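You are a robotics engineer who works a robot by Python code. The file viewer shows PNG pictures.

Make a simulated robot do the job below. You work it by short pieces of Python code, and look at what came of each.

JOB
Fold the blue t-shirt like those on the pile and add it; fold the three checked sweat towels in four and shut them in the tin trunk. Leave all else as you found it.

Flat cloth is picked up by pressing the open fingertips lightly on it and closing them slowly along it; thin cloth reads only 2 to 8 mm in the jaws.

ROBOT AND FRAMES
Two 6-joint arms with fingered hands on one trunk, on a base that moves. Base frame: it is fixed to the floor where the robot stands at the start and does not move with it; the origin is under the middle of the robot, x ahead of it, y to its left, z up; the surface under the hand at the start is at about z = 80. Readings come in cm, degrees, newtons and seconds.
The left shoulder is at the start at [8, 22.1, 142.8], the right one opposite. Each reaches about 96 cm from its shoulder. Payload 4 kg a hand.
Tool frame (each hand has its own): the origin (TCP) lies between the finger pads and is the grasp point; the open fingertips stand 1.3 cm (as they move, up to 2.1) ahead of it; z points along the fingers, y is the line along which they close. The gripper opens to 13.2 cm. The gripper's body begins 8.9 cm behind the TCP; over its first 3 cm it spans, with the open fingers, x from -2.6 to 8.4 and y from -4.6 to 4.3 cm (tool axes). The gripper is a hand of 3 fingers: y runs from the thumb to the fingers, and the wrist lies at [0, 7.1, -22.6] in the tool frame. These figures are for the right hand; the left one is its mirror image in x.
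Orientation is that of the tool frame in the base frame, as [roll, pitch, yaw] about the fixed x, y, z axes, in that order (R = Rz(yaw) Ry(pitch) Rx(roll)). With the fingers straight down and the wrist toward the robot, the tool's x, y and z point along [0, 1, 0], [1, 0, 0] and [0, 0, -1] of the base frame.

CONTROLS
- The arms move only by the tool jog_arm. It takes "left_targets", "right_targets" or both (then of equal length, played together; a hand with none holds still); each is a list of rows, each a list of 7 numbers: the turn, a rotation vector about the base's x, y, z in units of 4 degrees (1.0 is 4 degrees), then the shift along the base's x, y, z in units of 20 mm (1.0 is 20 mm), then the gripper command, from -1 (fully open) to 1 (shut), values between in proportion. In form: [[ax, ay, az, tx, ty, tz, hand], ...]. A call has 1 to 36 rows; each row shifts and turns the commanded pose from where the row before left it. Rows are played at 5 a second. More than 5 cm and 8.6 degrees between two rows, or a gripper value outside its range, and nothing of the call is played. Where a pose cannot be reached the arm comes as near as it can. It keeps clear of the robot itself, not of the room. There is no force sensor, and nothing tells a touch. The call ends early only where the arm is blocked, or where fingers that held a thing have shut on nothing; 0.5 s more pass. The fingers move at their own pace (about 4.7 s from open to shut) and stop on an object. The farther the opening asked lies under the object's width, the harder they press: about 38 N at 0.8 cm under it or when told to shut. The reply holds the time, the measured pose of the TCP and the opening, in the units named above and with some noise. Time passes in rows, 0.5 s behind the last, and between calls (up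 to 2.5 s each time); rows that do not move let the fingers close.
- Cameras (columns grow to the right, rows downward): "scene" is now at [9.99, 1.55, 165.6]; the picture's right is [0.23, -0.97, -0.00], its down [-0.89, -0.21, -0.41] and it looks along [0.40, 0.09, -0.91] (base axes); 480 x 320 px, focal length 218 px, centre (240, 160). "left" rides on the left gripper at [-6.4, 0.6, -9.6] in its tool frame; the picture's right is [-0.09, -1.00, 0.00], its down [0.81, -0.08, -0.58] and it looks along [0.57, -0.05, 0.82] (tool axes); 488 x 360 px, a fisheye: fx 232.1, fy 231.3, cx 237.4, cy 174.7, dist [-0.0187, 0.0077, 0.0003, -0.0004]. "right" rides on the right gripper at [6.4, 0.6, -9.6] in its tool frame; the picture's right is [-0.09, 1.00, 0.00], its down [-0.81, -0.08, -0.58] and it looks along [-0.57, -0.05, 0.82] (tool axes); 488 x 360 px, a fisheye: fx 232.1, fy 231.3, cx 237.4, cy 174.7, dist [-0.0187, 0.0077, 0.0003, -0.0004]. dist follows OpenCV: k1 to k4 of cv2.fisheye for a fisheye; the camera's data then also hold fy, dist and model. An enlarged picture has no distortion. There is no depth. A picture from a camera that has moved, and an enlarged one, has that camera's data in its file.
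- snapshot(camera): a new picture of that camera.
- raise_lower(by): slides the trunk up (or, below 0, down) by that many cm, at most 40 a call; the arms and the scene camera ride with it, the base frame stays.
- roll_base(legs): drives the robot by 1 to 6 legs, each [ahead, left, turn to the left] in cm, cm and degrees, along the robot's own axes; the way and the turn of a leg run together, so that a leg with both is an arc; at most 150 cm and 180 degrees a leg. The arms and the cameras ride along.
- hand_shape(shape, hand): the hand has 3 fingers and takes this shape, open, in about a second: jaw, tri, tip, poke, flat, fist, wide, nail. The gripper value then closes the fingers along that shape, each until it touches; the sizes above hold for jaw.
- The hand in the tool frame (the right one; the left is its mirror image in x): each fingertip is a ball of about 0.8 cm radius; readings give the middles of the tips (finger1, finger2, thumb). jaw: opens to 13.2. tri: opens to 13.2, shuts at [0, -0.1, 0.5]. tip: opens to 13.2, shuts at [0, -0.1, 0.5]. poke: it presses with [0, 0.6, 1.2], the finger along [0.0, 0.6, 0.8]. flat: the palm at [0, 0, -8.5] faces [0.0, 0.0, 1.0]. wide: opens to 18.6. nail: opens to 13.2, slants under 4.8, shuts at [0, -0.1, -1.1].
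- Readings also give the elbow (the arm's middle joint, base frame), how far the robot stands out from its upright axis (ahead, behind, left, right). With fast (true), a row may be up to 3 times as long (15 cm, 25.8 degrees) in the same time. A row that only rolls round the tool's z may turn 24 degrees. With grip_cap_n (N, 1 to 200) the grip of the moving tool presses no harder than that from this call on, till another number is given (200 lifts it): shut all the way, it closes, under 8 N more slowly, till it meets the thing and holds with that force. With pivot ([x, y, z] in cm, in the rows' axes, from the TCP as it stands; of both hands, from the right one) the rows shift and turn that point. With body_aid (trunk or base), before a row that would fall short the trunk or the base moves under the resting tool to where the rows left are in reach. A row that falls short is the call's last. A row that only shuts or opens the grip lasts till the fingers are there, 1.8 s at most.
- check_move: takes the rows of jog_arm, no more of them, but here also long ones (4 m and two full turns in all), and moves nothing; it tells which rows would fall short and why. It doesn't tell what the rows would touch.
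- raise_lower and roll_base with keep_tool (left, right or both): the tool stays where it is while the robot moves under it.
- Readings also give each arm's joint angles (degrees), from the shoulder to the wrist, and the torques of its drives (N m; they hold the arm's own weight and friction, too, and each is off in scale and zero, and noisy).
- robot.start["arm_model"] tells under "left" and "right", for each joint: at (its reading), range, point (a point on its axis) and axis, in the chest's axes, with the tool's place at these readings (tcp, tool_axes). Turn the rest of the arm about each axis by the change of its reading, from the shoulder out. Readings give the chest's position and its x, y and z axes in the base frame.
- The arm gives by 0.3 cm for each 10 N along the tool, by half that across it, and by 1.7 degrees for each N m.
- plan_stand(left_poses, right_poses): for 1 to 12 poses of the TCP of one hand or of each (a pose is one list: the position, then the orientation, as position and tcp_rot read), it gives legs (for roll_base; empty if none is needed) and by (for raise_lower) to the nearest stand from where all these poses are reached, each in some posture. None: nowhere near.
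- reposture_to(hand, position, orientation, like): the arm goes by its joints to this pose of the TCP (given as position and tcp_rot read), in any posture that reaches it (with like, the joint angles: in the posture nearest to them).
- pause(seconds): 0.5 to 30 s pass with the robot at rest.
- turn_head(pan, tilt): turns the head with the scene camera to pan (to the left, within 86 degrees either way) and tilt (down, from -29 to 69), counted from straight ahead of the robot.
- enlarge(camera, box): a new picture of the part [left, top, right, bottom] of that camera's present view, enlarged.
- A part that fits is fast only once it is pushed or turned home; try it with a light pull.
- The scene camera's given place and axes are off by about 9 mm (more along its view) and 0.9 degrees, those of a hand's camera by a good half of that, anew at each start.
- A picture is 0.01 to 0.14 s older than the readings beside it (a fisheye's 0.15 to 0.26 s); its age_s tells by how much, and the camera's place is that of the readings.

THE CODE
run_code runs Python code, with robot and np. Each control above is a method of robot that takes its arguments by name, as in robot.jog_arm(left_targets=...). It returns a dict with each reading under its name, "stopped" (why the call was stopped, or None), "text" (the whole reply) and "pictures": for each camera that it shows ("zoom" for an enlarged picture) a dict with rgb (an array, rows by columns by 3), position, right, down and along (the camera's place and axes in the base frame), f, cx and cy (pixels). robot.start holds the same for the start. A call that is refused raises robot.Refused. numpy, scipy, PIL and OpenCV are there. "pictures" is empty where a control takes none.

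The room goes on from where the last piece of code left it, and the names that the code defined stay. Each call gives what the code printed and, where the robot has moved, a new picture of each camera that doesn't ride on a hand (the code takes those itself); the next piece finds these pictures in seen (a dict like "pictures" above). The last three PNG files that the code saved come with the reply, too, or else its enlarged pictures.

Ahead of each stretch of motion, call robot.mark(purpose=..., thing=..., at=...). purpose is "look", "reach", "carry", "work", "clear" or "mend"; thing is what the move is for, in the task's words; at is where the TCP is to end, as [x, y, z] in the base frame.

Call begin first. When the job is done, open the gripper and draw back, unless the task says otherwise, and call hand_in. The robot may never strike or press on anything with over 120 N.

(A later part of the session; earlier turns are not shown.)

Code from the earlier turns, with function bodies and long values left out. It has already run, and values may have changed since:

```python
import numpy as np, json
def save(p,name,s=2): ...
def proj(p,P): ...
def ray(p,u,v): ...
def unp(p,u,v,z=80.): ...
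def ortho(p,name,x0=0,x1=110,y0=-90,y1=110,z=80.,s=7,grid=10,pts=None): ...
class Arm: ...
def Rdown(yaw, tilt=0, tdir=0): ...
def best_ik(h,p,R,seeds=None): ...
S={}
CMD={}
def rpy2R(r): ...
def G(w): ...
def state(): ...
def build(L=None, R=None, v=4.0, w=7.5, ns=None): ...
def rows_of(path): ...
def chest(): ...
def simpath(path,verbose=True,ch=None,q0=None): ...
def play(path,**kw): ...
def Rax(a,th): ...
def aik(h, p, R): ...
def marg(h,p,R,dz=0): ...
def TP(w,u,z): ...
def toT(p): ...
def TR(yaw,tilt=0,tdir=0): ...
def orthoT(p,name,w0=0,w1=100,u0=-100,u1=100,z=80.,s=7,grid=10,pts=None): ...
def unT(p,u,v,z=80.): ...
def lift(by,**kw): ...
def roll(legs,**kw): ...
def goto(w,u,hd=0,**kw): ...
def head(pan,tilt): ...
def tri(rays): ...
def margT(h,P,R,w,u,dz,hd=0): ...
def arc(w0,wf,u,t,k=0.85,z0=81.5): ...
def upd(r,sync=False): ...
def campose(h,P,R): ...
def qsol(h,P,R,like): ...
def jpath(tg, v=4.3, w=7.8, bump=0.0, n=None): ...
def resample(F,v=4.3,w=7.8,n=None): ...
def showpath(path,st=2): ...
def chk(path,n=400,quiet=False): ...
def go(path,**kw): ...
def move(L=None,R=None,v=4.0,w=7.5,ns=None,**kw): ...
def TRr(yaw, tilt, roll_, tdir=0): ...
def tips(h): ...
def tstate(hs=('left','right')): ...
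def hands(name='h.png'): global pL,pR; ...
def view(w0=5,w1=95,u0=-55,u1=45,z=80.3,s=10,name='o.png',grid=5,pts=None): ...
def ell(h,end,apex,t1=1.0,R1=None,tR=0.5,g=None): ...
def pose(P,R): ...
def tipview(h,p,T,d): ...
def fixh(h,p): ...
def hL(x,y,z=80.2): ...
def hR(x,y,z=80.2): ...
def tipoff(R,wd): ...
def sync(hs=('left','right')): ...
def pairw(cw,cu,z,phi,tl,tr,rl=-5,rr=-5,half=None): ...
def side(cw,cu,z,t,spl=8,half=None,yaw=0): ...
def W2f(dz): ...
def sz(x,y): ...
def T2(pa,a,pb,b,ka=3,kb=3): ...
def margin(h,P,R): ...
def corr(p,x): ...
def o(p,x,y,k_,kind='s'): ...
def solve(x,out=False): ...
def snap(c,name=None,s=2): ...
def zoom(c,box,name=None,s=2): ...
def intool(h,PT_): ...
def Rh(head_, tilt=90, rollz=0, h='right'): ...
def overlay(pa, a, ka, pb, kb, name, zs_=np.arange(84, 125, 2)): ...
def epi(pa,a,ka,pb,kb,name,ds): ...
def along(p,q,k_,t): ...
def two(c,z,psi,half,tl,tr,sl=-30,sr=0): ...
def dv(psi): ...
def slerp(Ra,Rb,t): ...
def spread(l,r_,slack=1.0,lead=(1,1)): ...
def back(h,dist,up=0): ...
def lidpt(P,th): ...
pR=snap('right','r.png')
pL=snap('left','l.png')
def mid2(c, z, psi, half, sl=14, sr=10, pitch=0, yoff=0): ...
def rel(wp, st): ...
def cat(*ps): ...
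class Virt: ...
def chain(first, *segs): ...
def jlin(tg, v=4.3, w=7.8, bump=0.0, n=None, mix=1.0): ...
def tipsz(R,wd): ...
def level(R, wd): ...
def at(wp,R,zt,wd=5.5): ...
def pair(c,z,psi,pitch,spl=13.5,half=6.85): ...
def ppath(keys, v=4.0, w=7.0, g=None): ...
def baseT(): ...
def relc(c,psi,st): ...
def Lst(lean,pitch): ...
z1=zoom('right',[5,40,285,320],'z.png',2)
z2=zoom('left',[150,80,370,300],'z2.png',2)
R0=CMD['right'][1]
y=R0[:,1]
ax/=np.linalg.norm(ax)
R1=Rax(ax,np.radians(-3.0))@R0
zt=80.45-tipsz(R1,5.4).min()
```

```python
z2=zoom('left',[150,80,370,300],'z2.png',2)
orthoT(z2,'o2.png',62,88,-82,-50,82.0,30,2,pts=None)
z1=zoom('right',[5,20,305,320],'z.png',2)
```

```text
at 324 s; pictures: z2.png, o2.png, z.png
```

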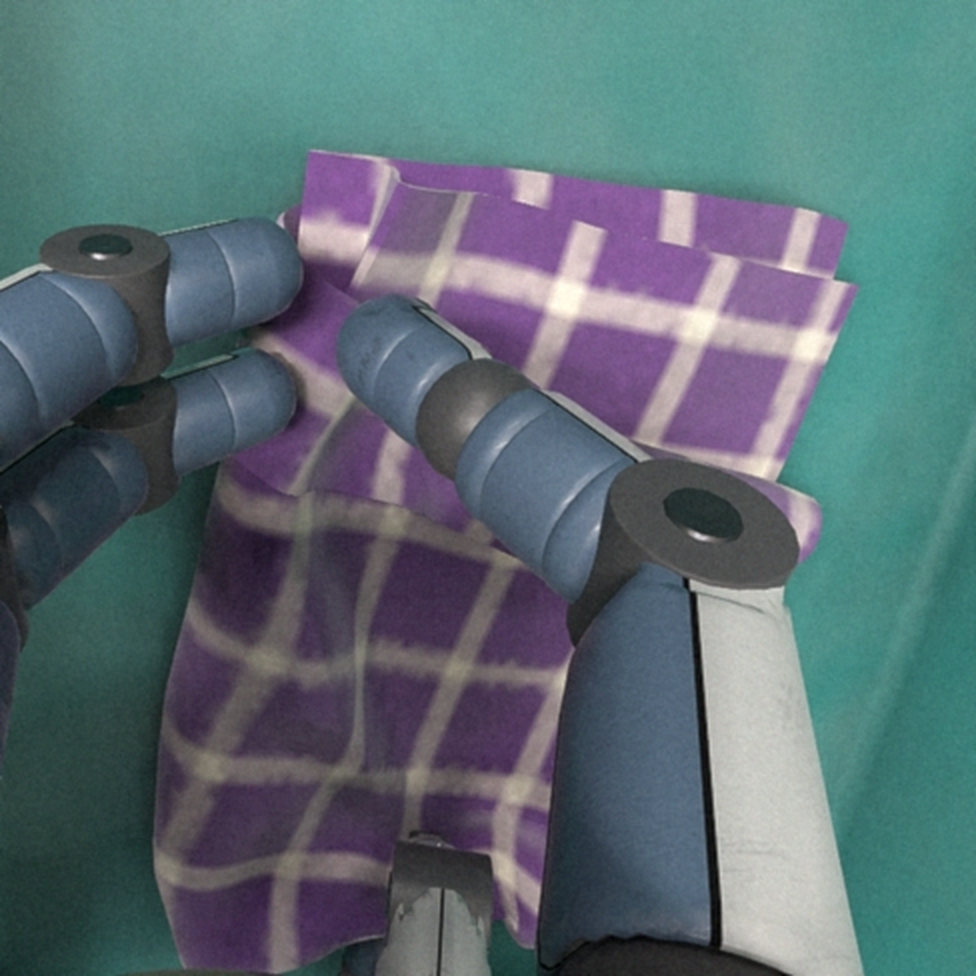

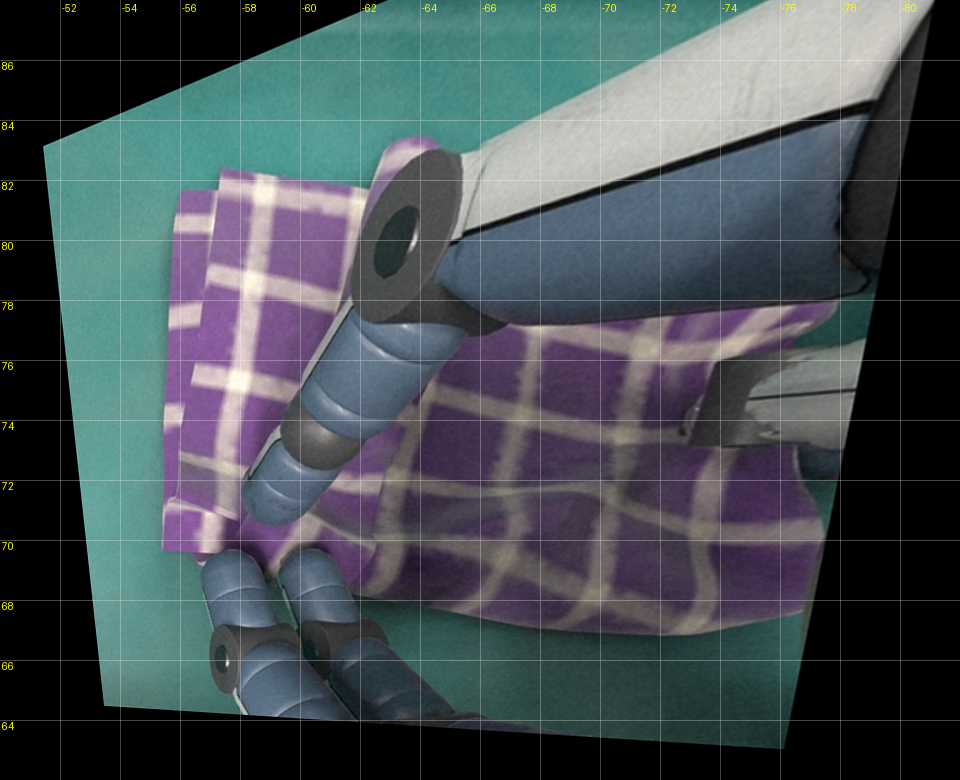

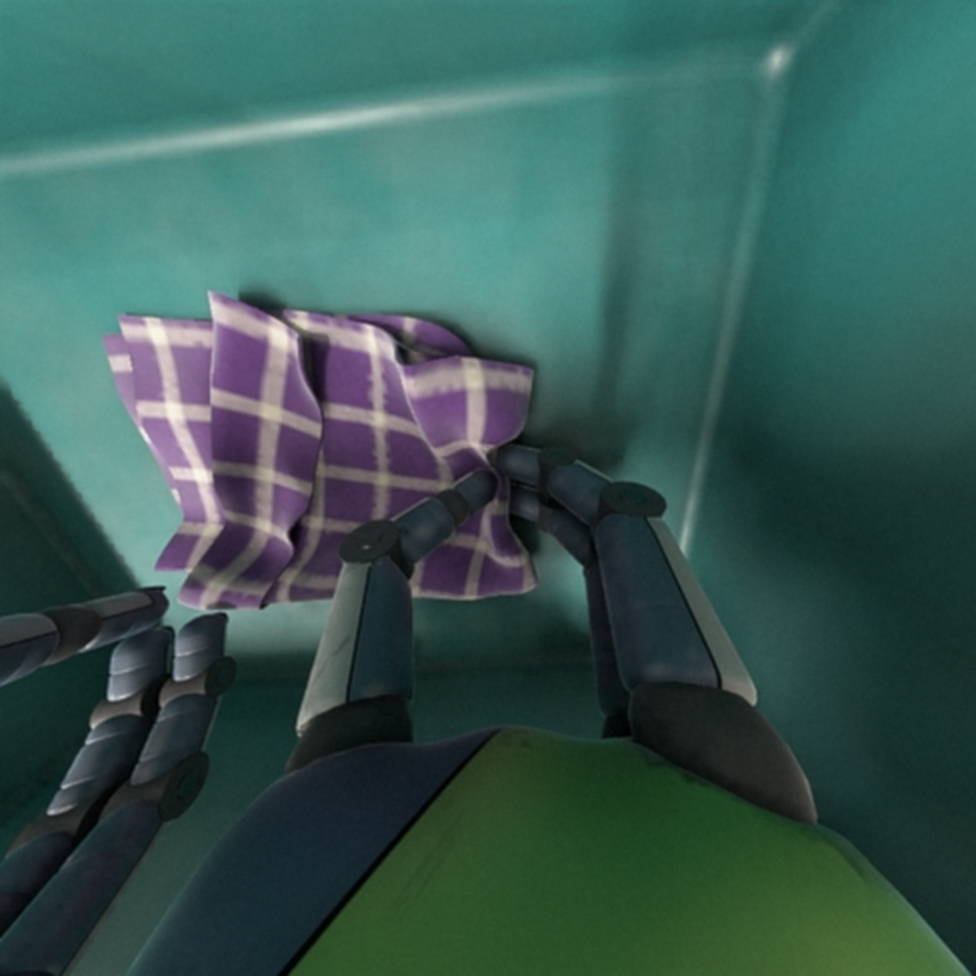

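```python
RLs=CMD['left'][1]; off=CMD['left'][0][2]-(tips('left')[:,2].min()-0.8); print(off)
move([(TP(70.9,-60.1,84.2),None,None),(TP(70.9,-60.1,81.0+off),None,None)],None,v=[1.5,0.7])
tstate(); hands()
```

```text
1.8714472565000904
left T [ 70.9  -60.1   82.89] cmd-meas [-0.    0.   -0.02] w 0.68 tipz [81.71 81.14 81.89] tq [-0.25, 28.69, -1.3, 6.65, -0.21, 0.02, 0.04]
right T [ 74.12 -74.14  81.99] cmd-meas [-0.02  0.04 -0.08] w 1.37 tipz [81.42 80.54 81.24] tq [-1.25, 28.81, -0.05, 6.49, 0.57, -0.23, -0.15]
at 325 s; pictures: scene, h.png
```

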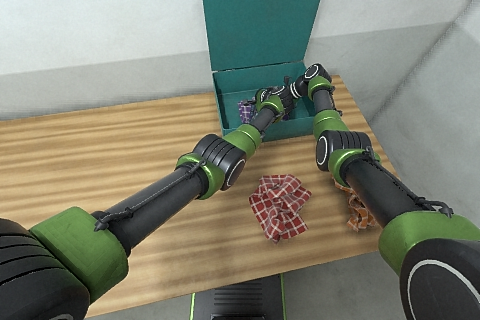

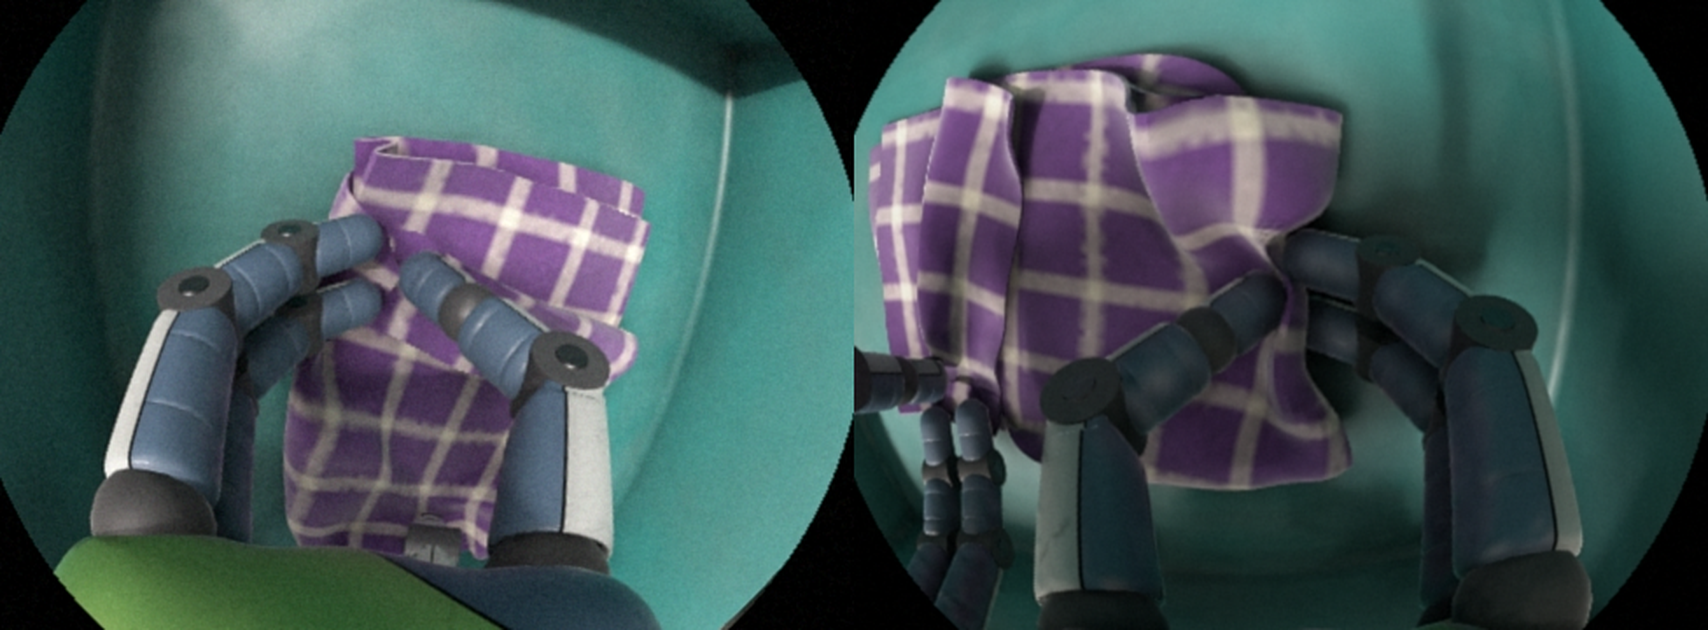

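```python
a,b=CMD['left'][0].copy(),CMD['right'][0].copy()
move([(a+TP(0,0.3,-0.15),None,None),(a+TP(-0.2,3.6,-0.3),None,None)],[(b+TP(0,0,0.2),None,None),(b+TP(0,-1.8,0.3),None,None)],v=0.7)
tstate(); hands(); z2=zoom('left',[130,40,390,300],'z2.png',2)
```

```text
left T [ 70.68 -56.63  82.78] cmd-meas [ 0.02  0.13 -0.21] w 0.68 tipz [81.59 80.88 81.78] tq [2.0, 22.65, -0.08, 5.19, -0.39, -0.41, -0.51]
right T [ 74.01 -75.64  82.11] cmd-meas [ 0.09 -0.26  0.1 ] w 1.03 tipz [81.44 80.66 81.33] tq [3.55, 34.11, -0.75, 9.31, -0.5, 0.51, -0.34]
at 327 s; pictures: scene, h.png, z2.png
```

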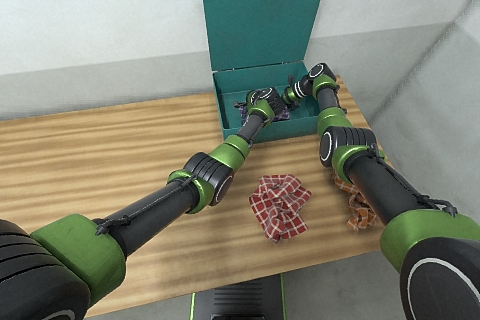

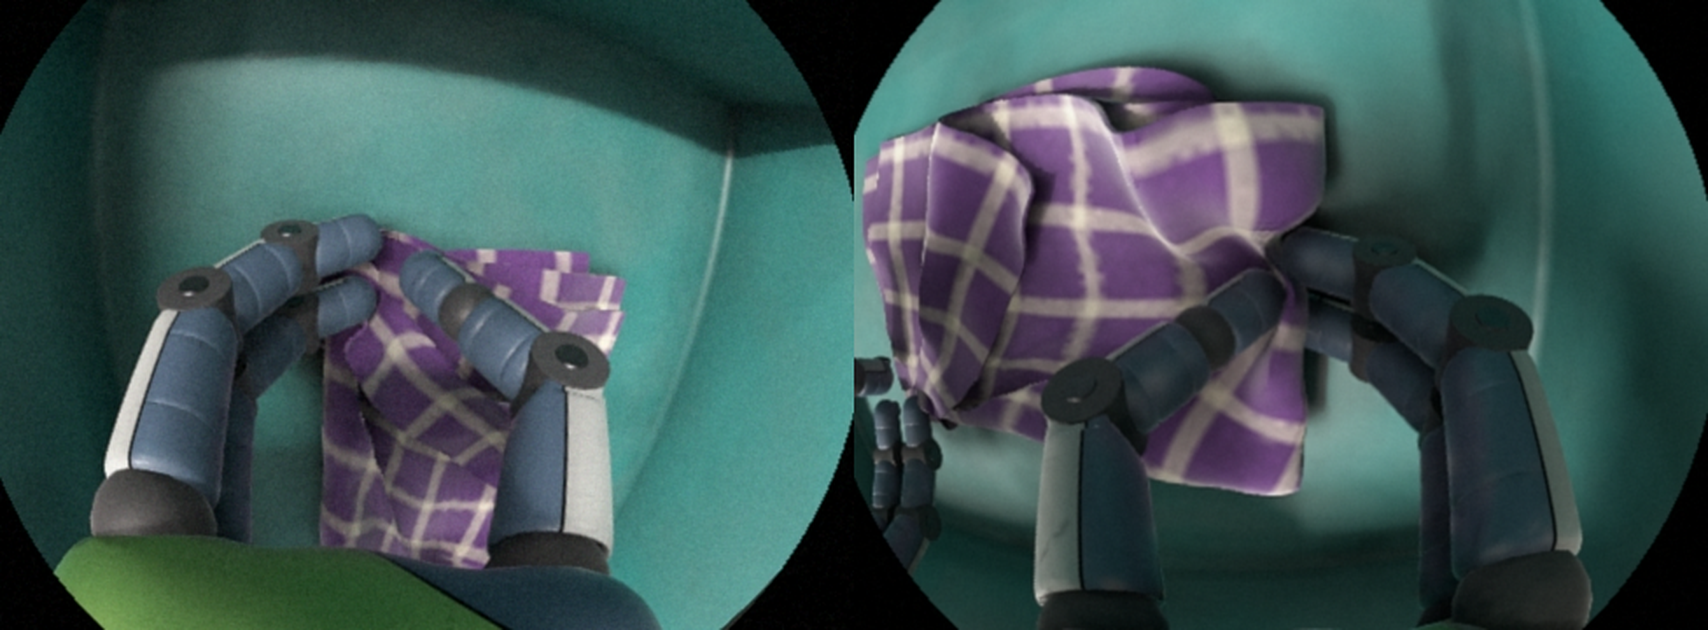

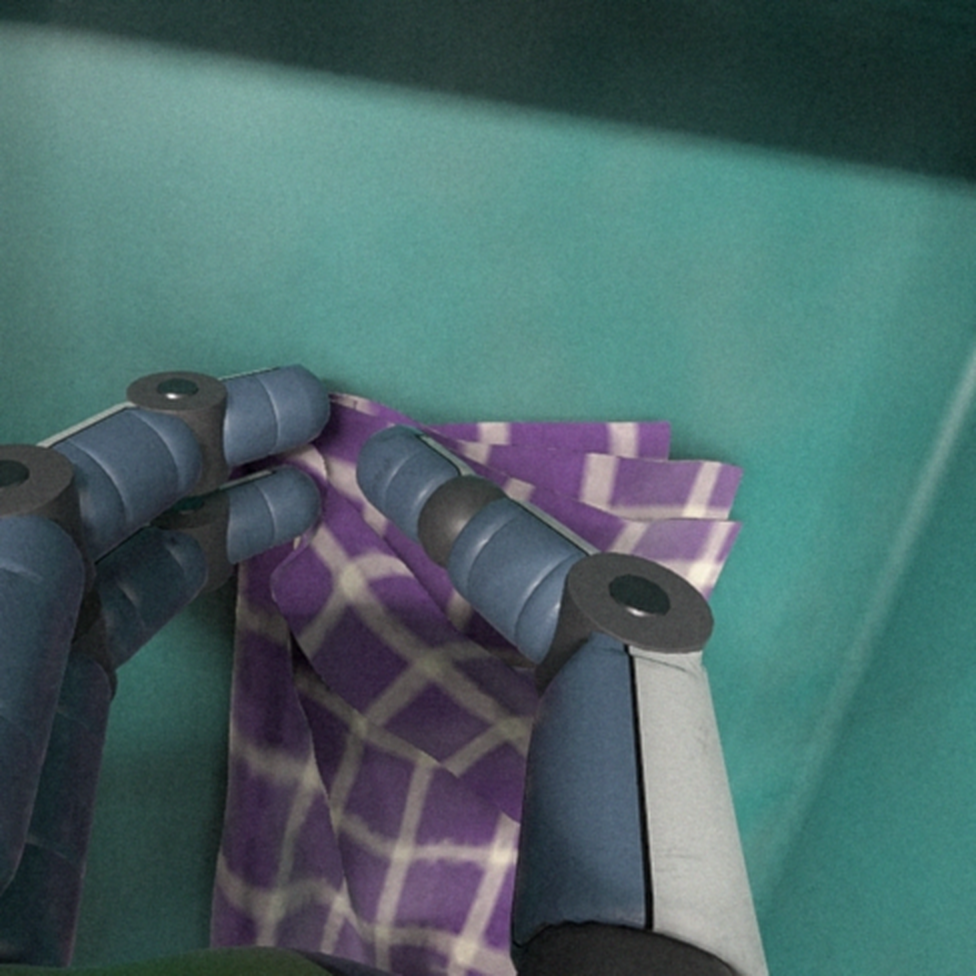

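```python
a,b=CMD['left'][0].copy(),CMD['right'][0].copy()
move([(a+TP(0,0.5,0.14),None,None),(a+TP(-0.1,2.2,0.1),Lst(-19,10),None)],[(b+TP(0,0,0),None,None),(b+TP(0,-1.0,0.0),None,None)],v=0.5)
tstate(); hands(); z2=zoom('left',[130,60,390,320],'z2.png',2); z1=zoom('right',[0,60,200,260],'z.png',2)
```

```text
left T [ 70.56 -54.2   82.57] cmd-meas [ 0.04 -0.1   0.1 ] w 0.65 tipz [81.47 80.65 81.58] tq [-0.75, 29.41, 0.02, 7.09, -0.76, 0.04, -0.21]
right T [ 74.09 -76.9   82.13] cmd-meas [ 0.01 -0.    0.08] w 0.95 tipz [81.3  80.63 81.24] tq [0.8, 32.12, -0.21, 7.2, 0.15, 0.05, -0.3]
at 329 s; pictures: scene, h.png, z2.png, z.png
```

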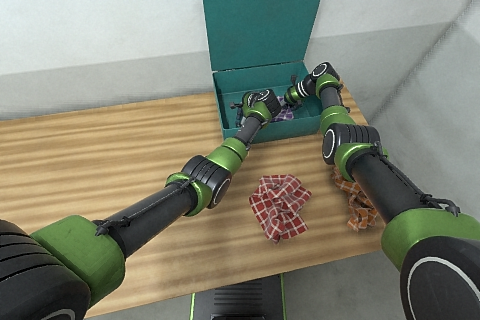

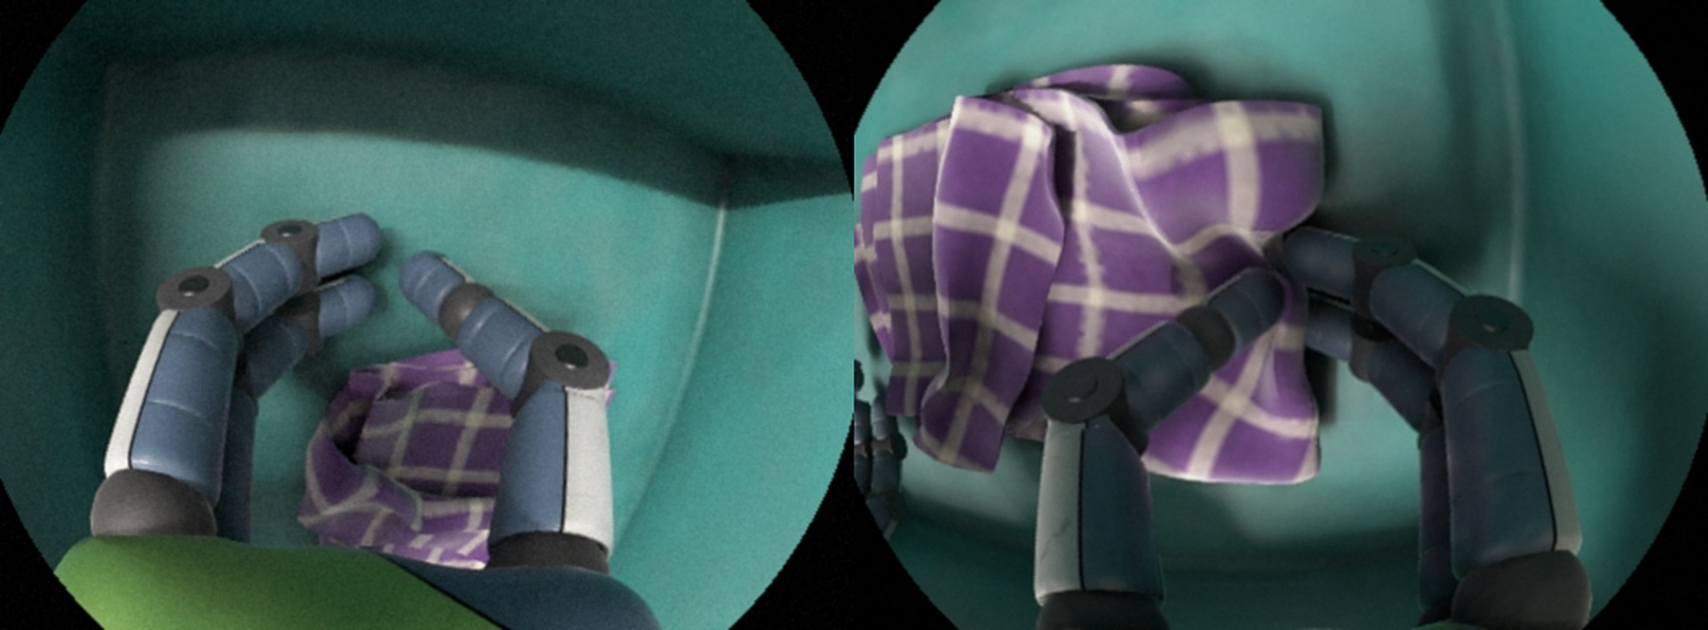

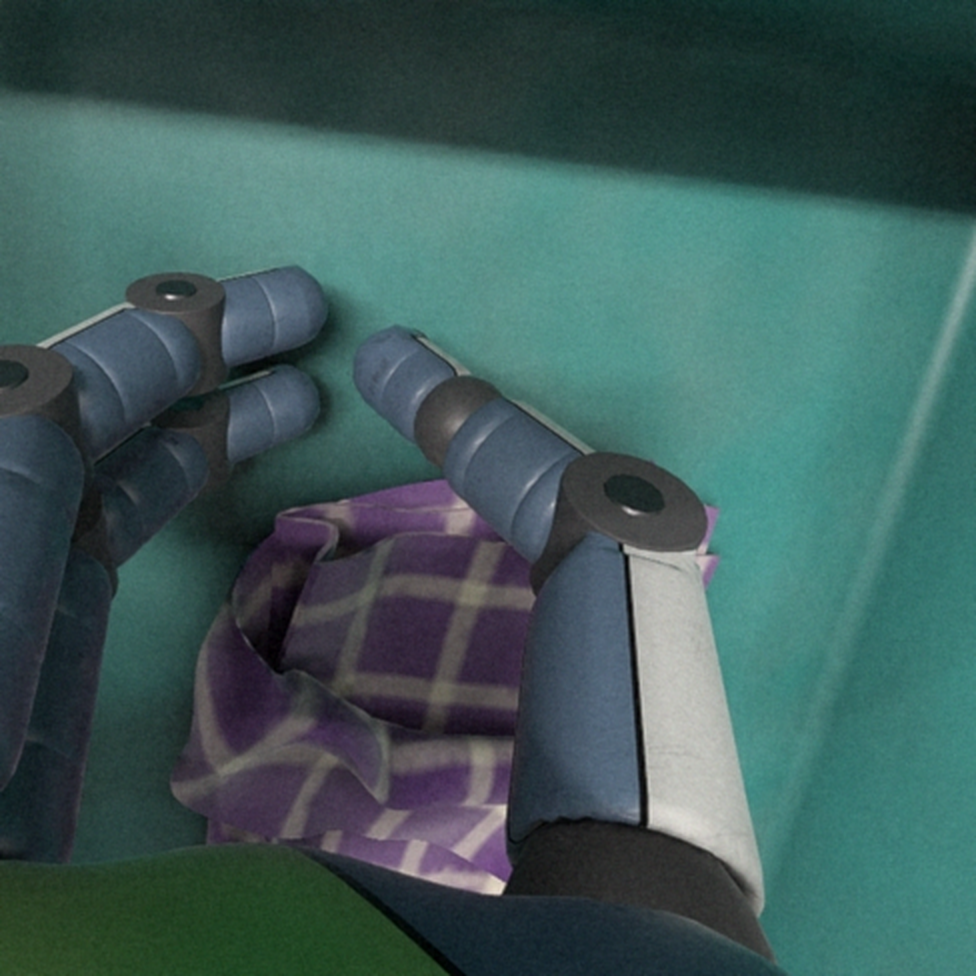

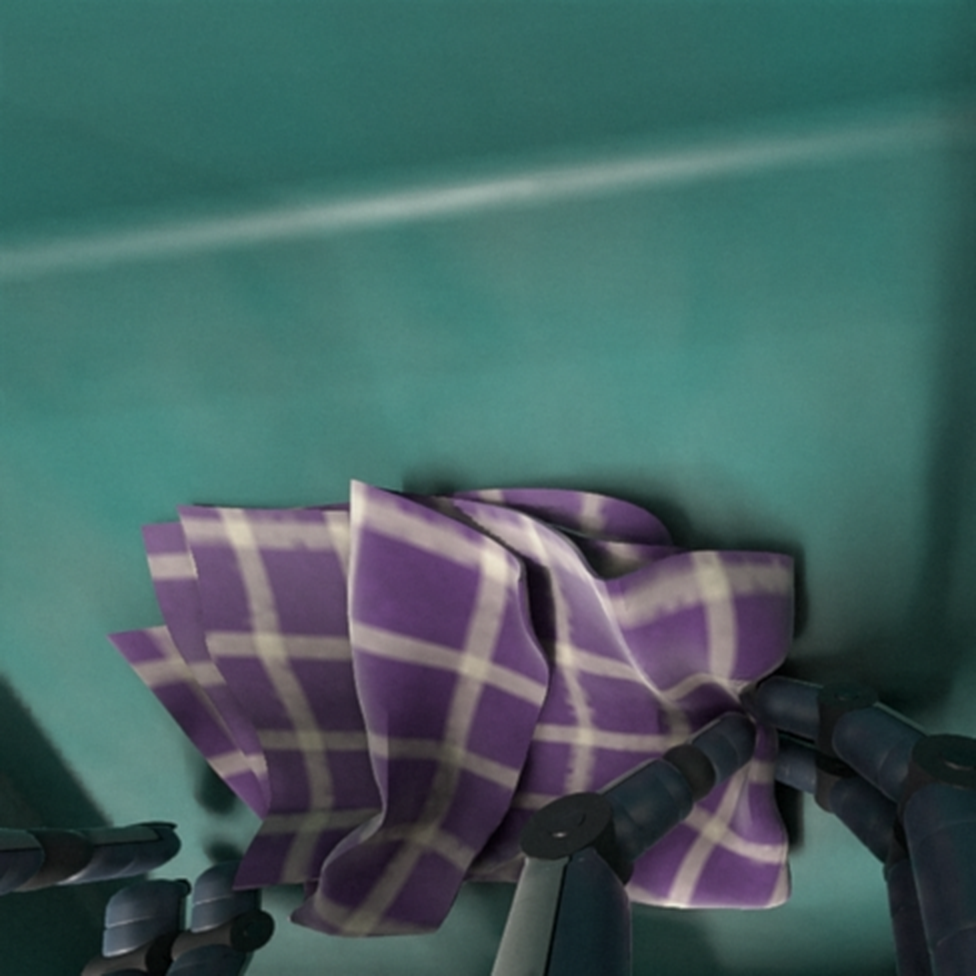

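```python
zz=view(58,92,-90,-44,z=81.5,s=20)
z1=zoom('right',[0,20,300,320],'z.png',2); orthoT(z1,'o2.png',62,88,-82,-50,82.0,30,2)
z2=zoom('left',[150,170,370,360],'z2.png',2)
```

```text
at 329 s; pictures: z.png, o2.png, z2.png
```

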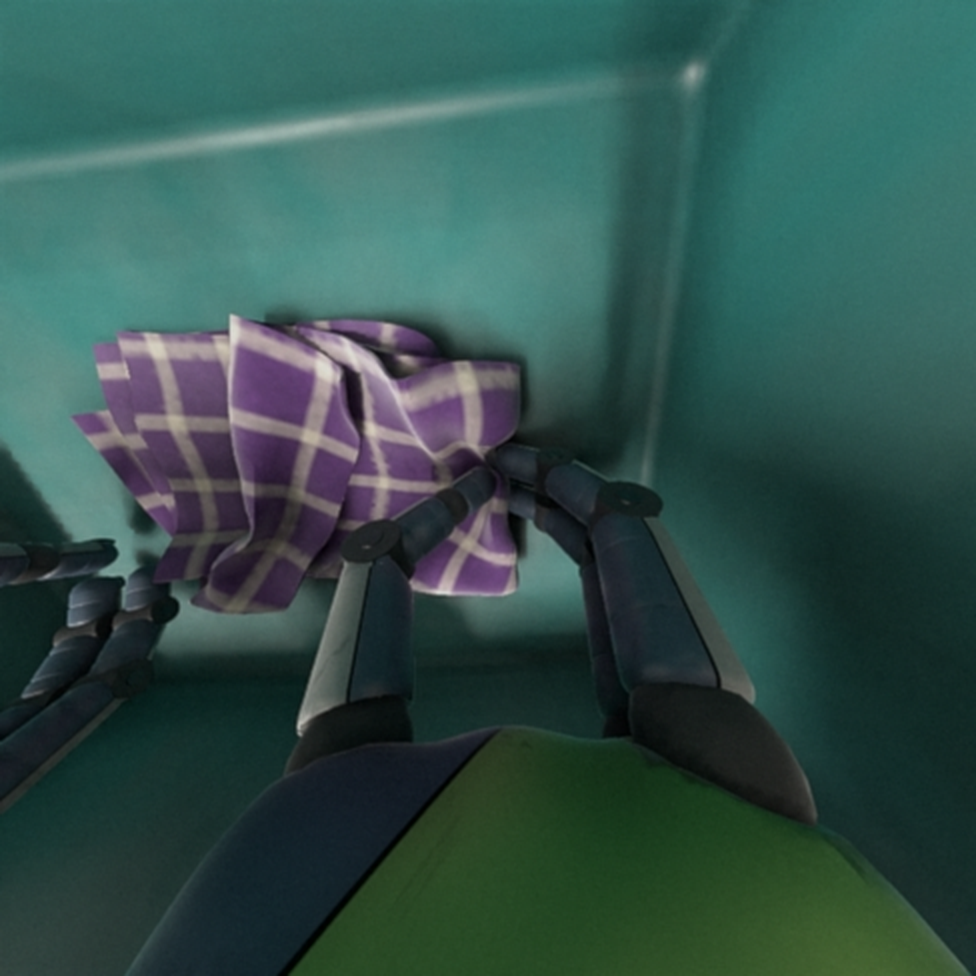

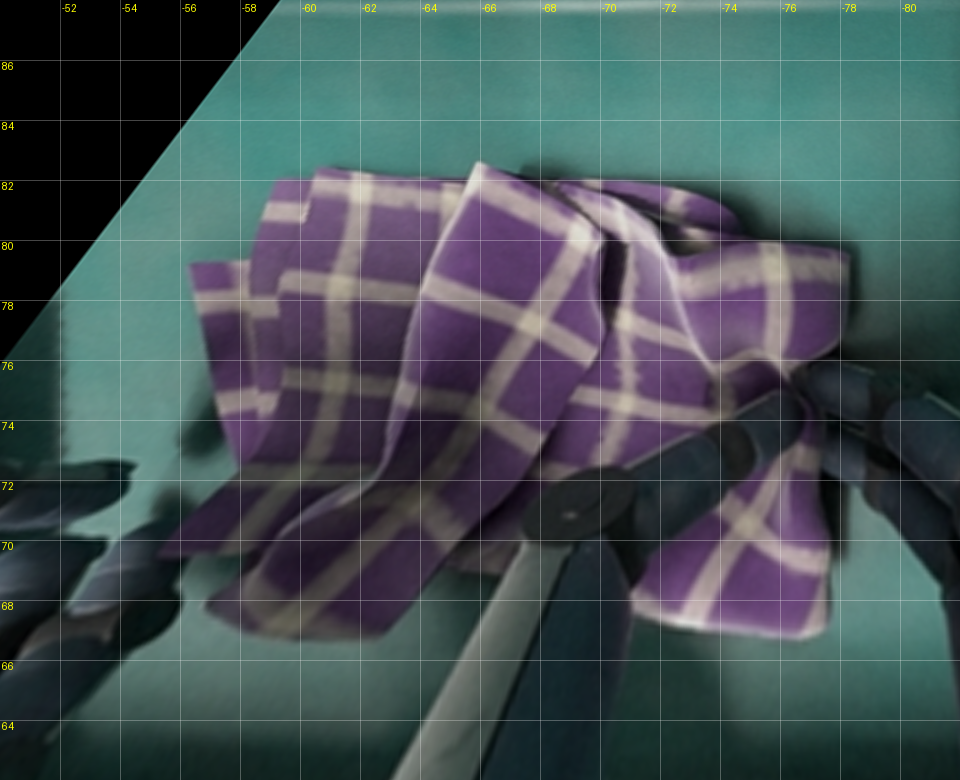

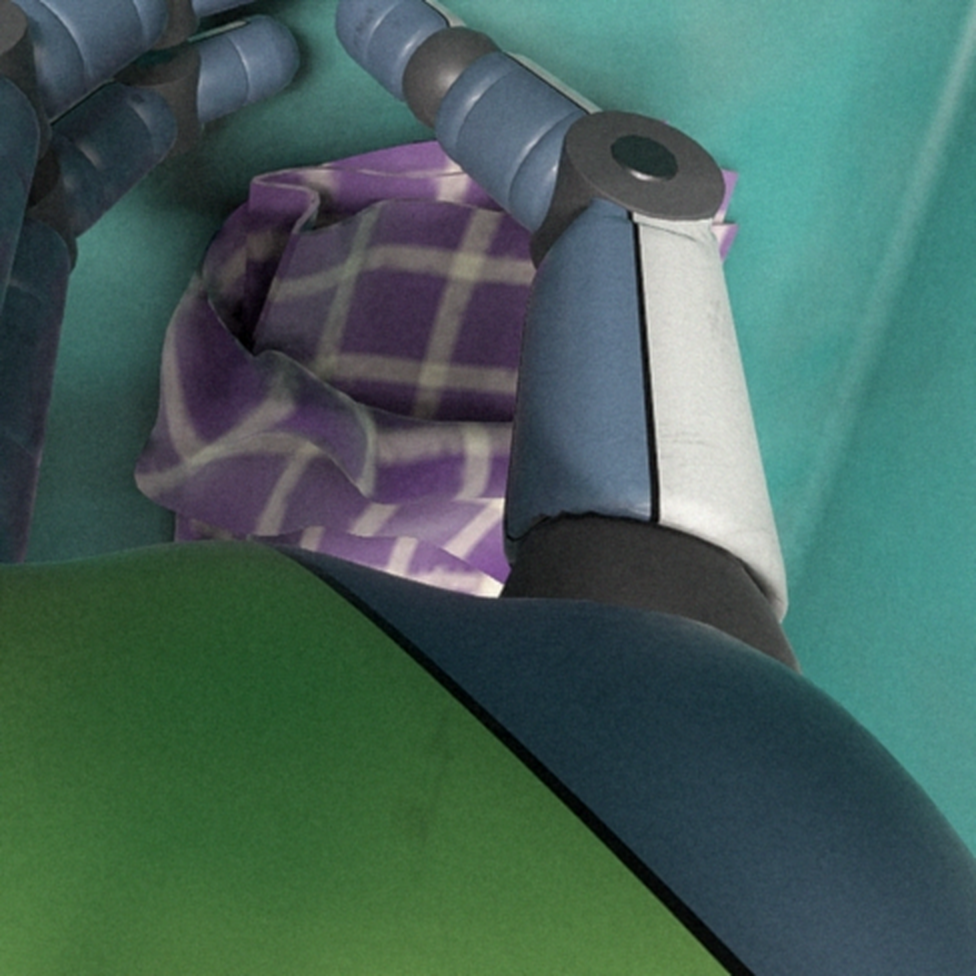

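```python
RLv=Lst(15,15)
path=build([(TP(70.6,-54.6,87),None,None),(TP(71,-52,97),Lst(-5,12),None),(TP(71,-46,102),RLv,G(2.6))],
           [(TP(74.1,-76,85),None,None),(TP(74.1,-71,96),None,None),(TP(74.1,-66,107),None,None)],v=[1.6,2.6,2.6])
simpath(path)
if go(path):
    tstate(); hands(); zz=view(55,100,-90,-40,z=90,s=18)
```

```text
left rows 13 maxerr 0.02 bad [] qmin [ -31.   25.    0.   49.  -49.  -75. -155.] qmax [ -12.   40.    0.  104.   -8.  -65. -132.] end [ -12.   25.    0.  104.   -8.  -73. -155.] step 8
right rows 13 maxerr 0.00 bad [] qmin [  -4.   44.    0.   33.   42. -105.   60.] qmax [  6.  50.   0.  73.  42. -82.  94.] end [  -4.   50.    0.   73.   42. -105.   94.] step 7
left T [ 71.02 -45.9  101.95] cmd-meas [-0.02 -0.1   0.05] w 2.66 tipz [ 99.83 100.43 101.3 ] tq [0.32, 22.52, -0.88, 7.62, 0.14, 0.77, -0.03]
right T [ 74.07 -65.87 106.92] cmd-meas [ 0.03 -0.13  0.08] w 0.68 tipz [106.13 105.35 106.  ] tq [-1.23, 33.23, -0.29, 8.67, 0.7, 0.08, -0.22]
at 334 s; pictures: scene, h.png, o.png
```

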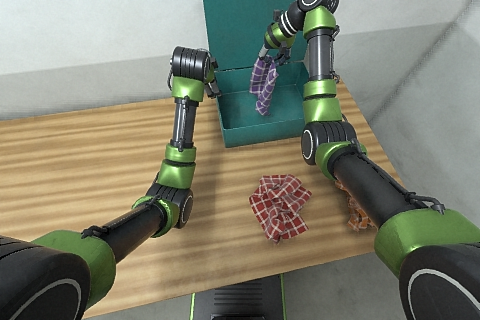

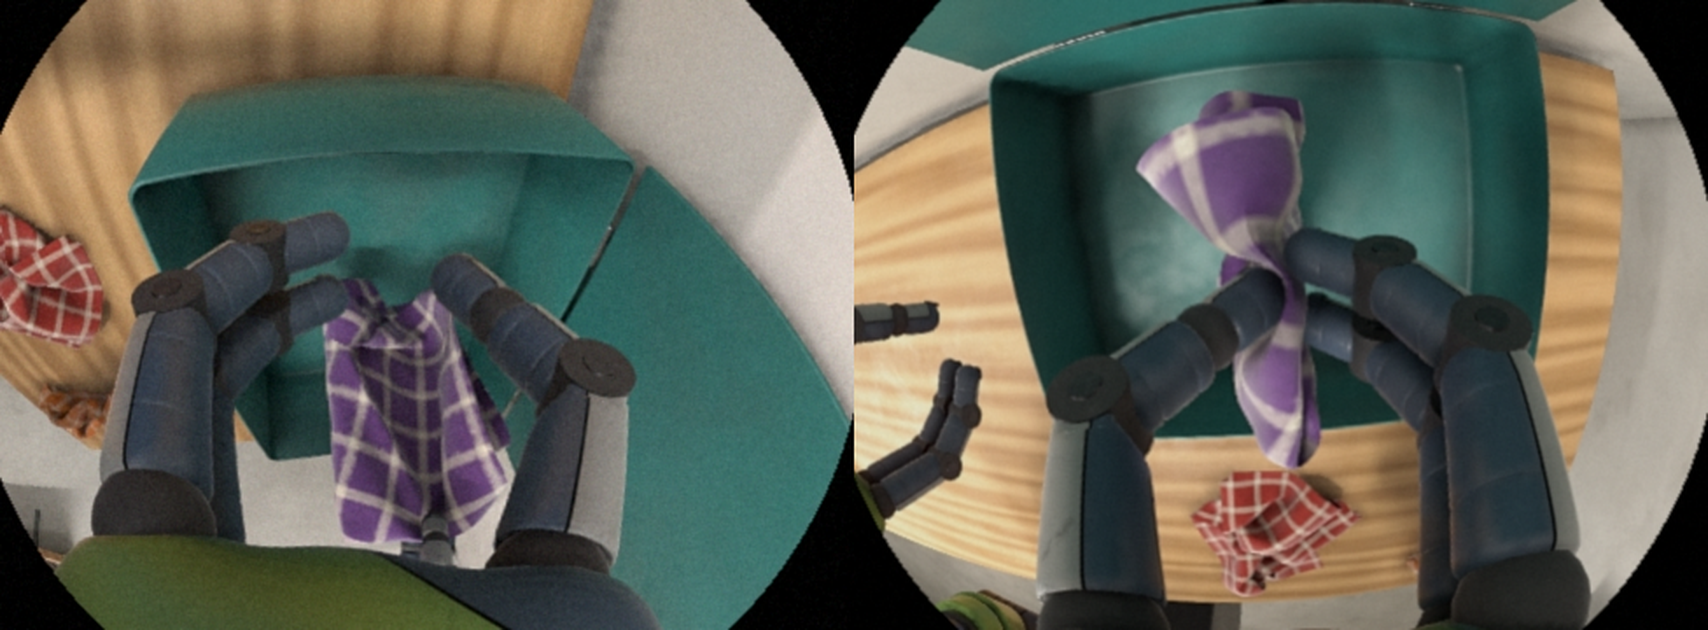

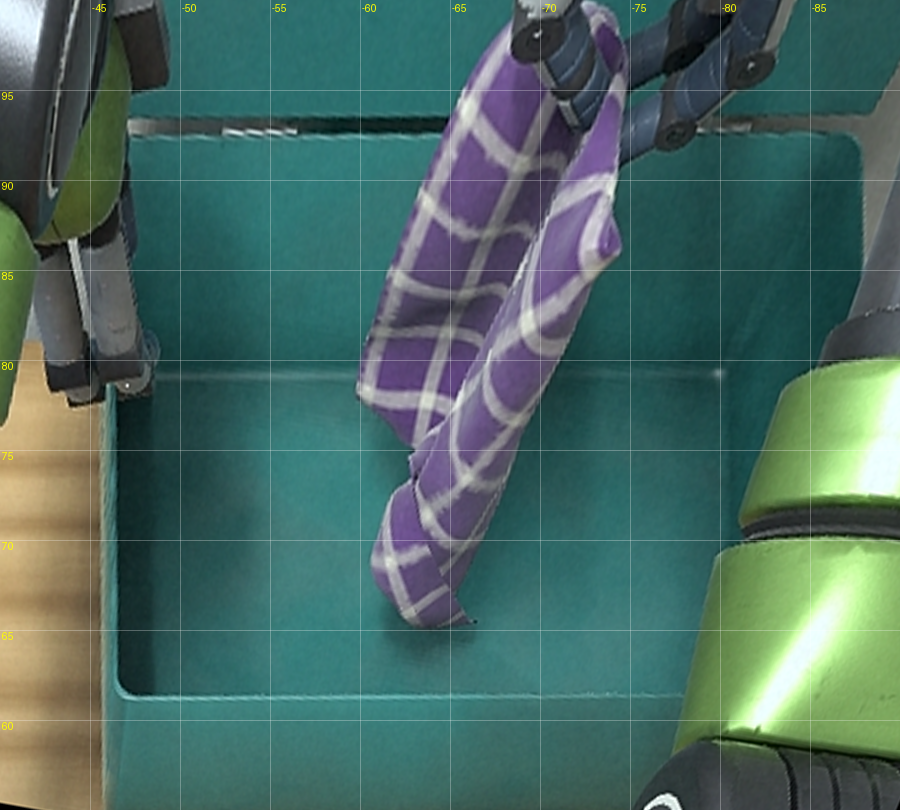

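```python
z2=zoom('left',[150,140,330,320],'z2.png',2)
zz=zoom('scene',[225,40,315,130],'z.png',3)
z1=zoom('right',[130,30,380,280],'z3.png',2)
```

```text
at 335 s; pictures: z2.png, z.png, z3.png
```

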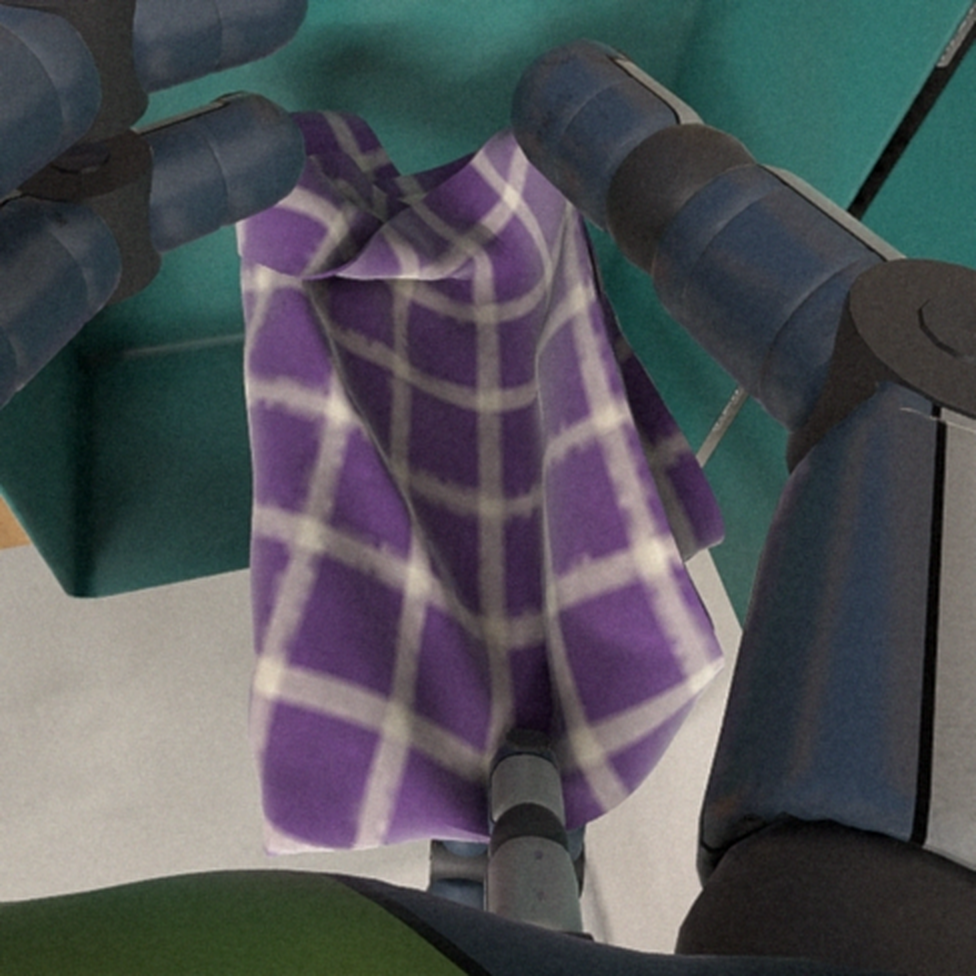

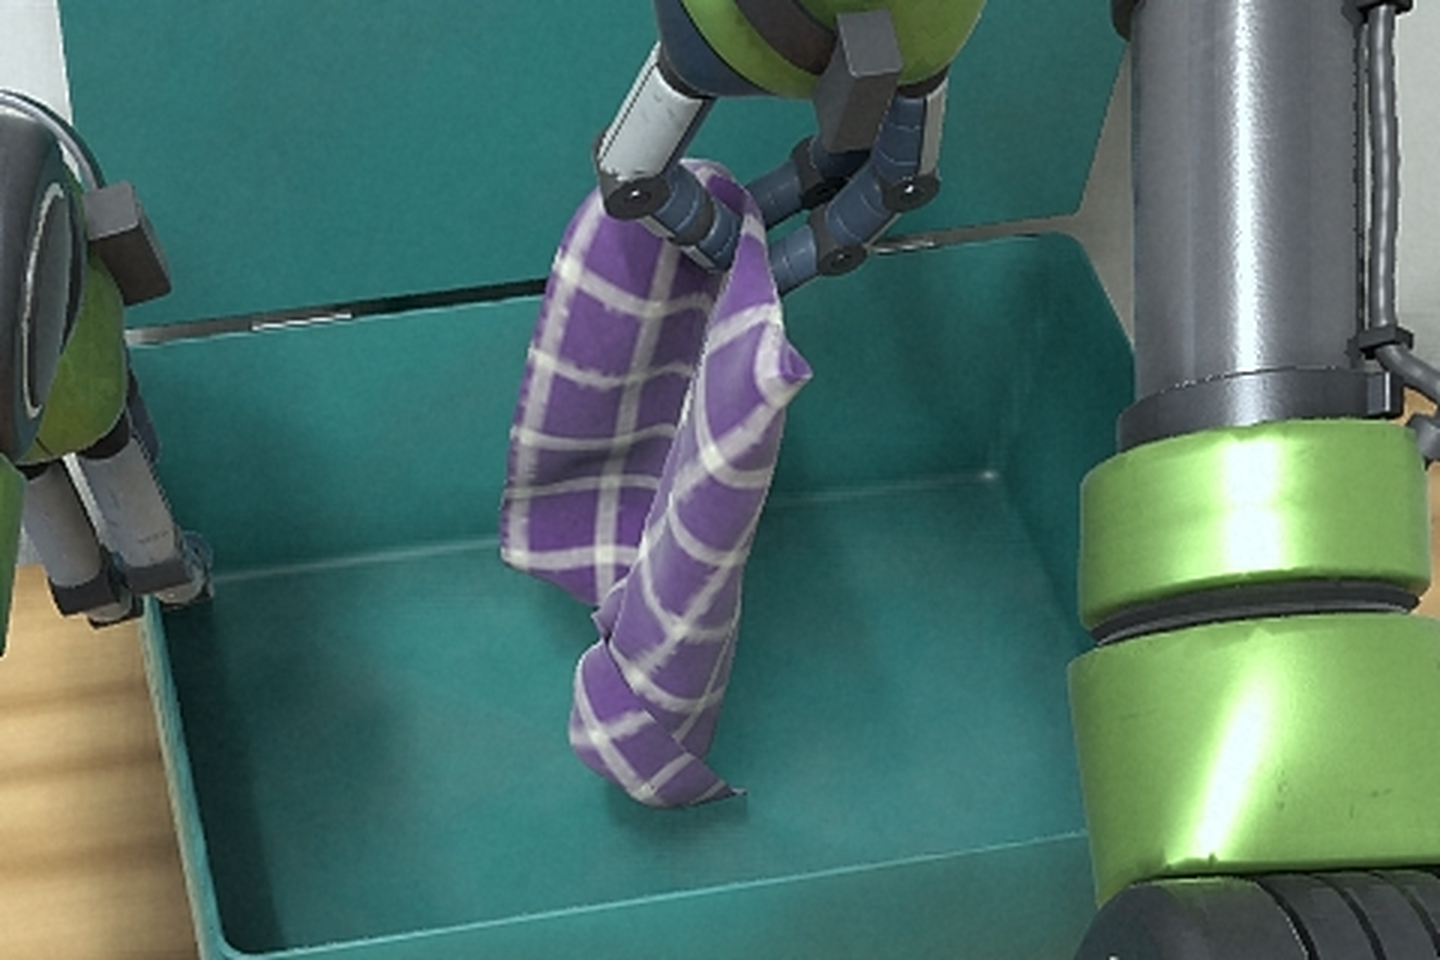

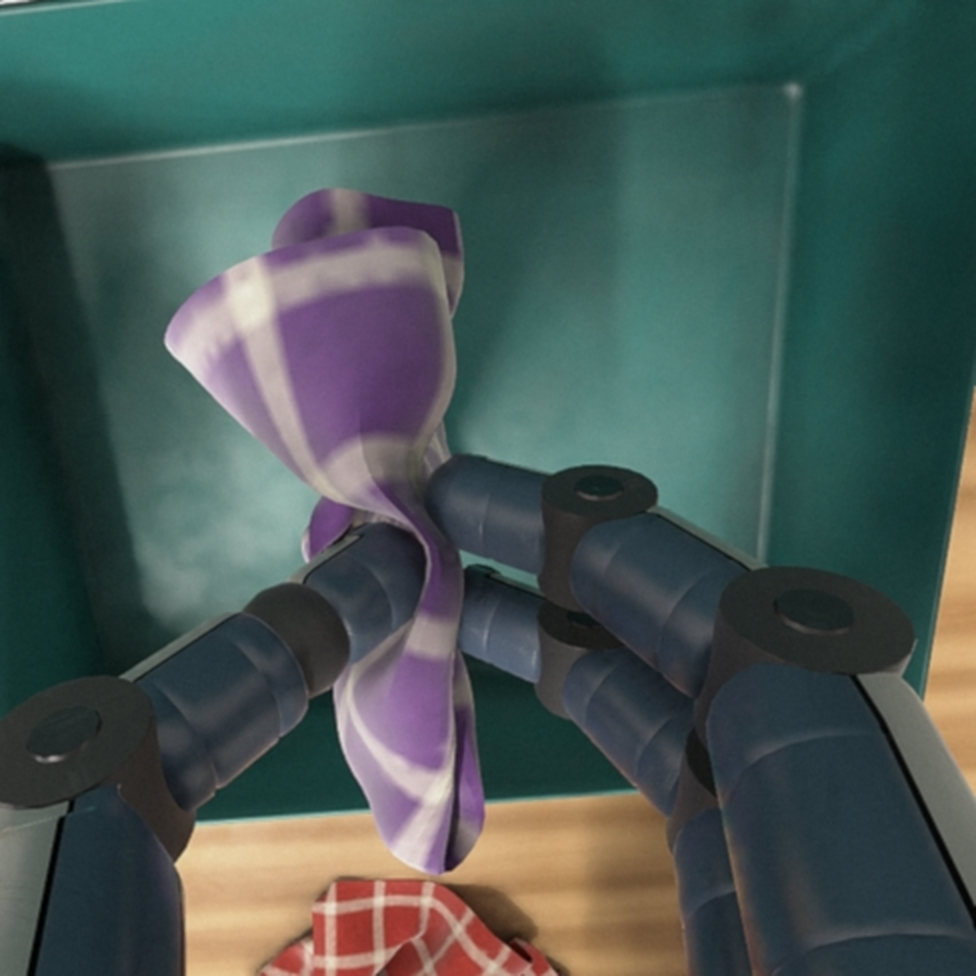

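```python
robot.mark(purpose='mend',thing='purple sweat towel',at=[float(x) for x in TP(56,-14,130)])
print(S['trunk travel left (down, up)'])
lift(min(23.5,S['trunk travel left (down, up)'][1]-0.3))
goto(2.5,-12,0); tstate(); print(S['chest position']); hands(); sc=snap('scene','s.png',2)
```

```text
[-60.0, 24.0]
base T [  2.6 -12.    0. ] 0.1
left T [ 71.07  -2.65 125.43] cmd-meas [0. 0. 0.] w 2.66 tipz [123.31 123.91 124.78] tq [-0.06, 23.57, -0.44, 7.24, 0.14, 0.72, 0.04]
right T [ 77.94 -21.73 130.48] cmd-meas [0. 0. 0.] w 0.68 tipz [129.69 128.91 129.56] tq [-0.32, 33.37, -0.34, 8.43, 0.56, 0.16, -0.36]
[6.0, -10.24, 158.21]
at 343 s; pictures: scene, h.png, s.png
```

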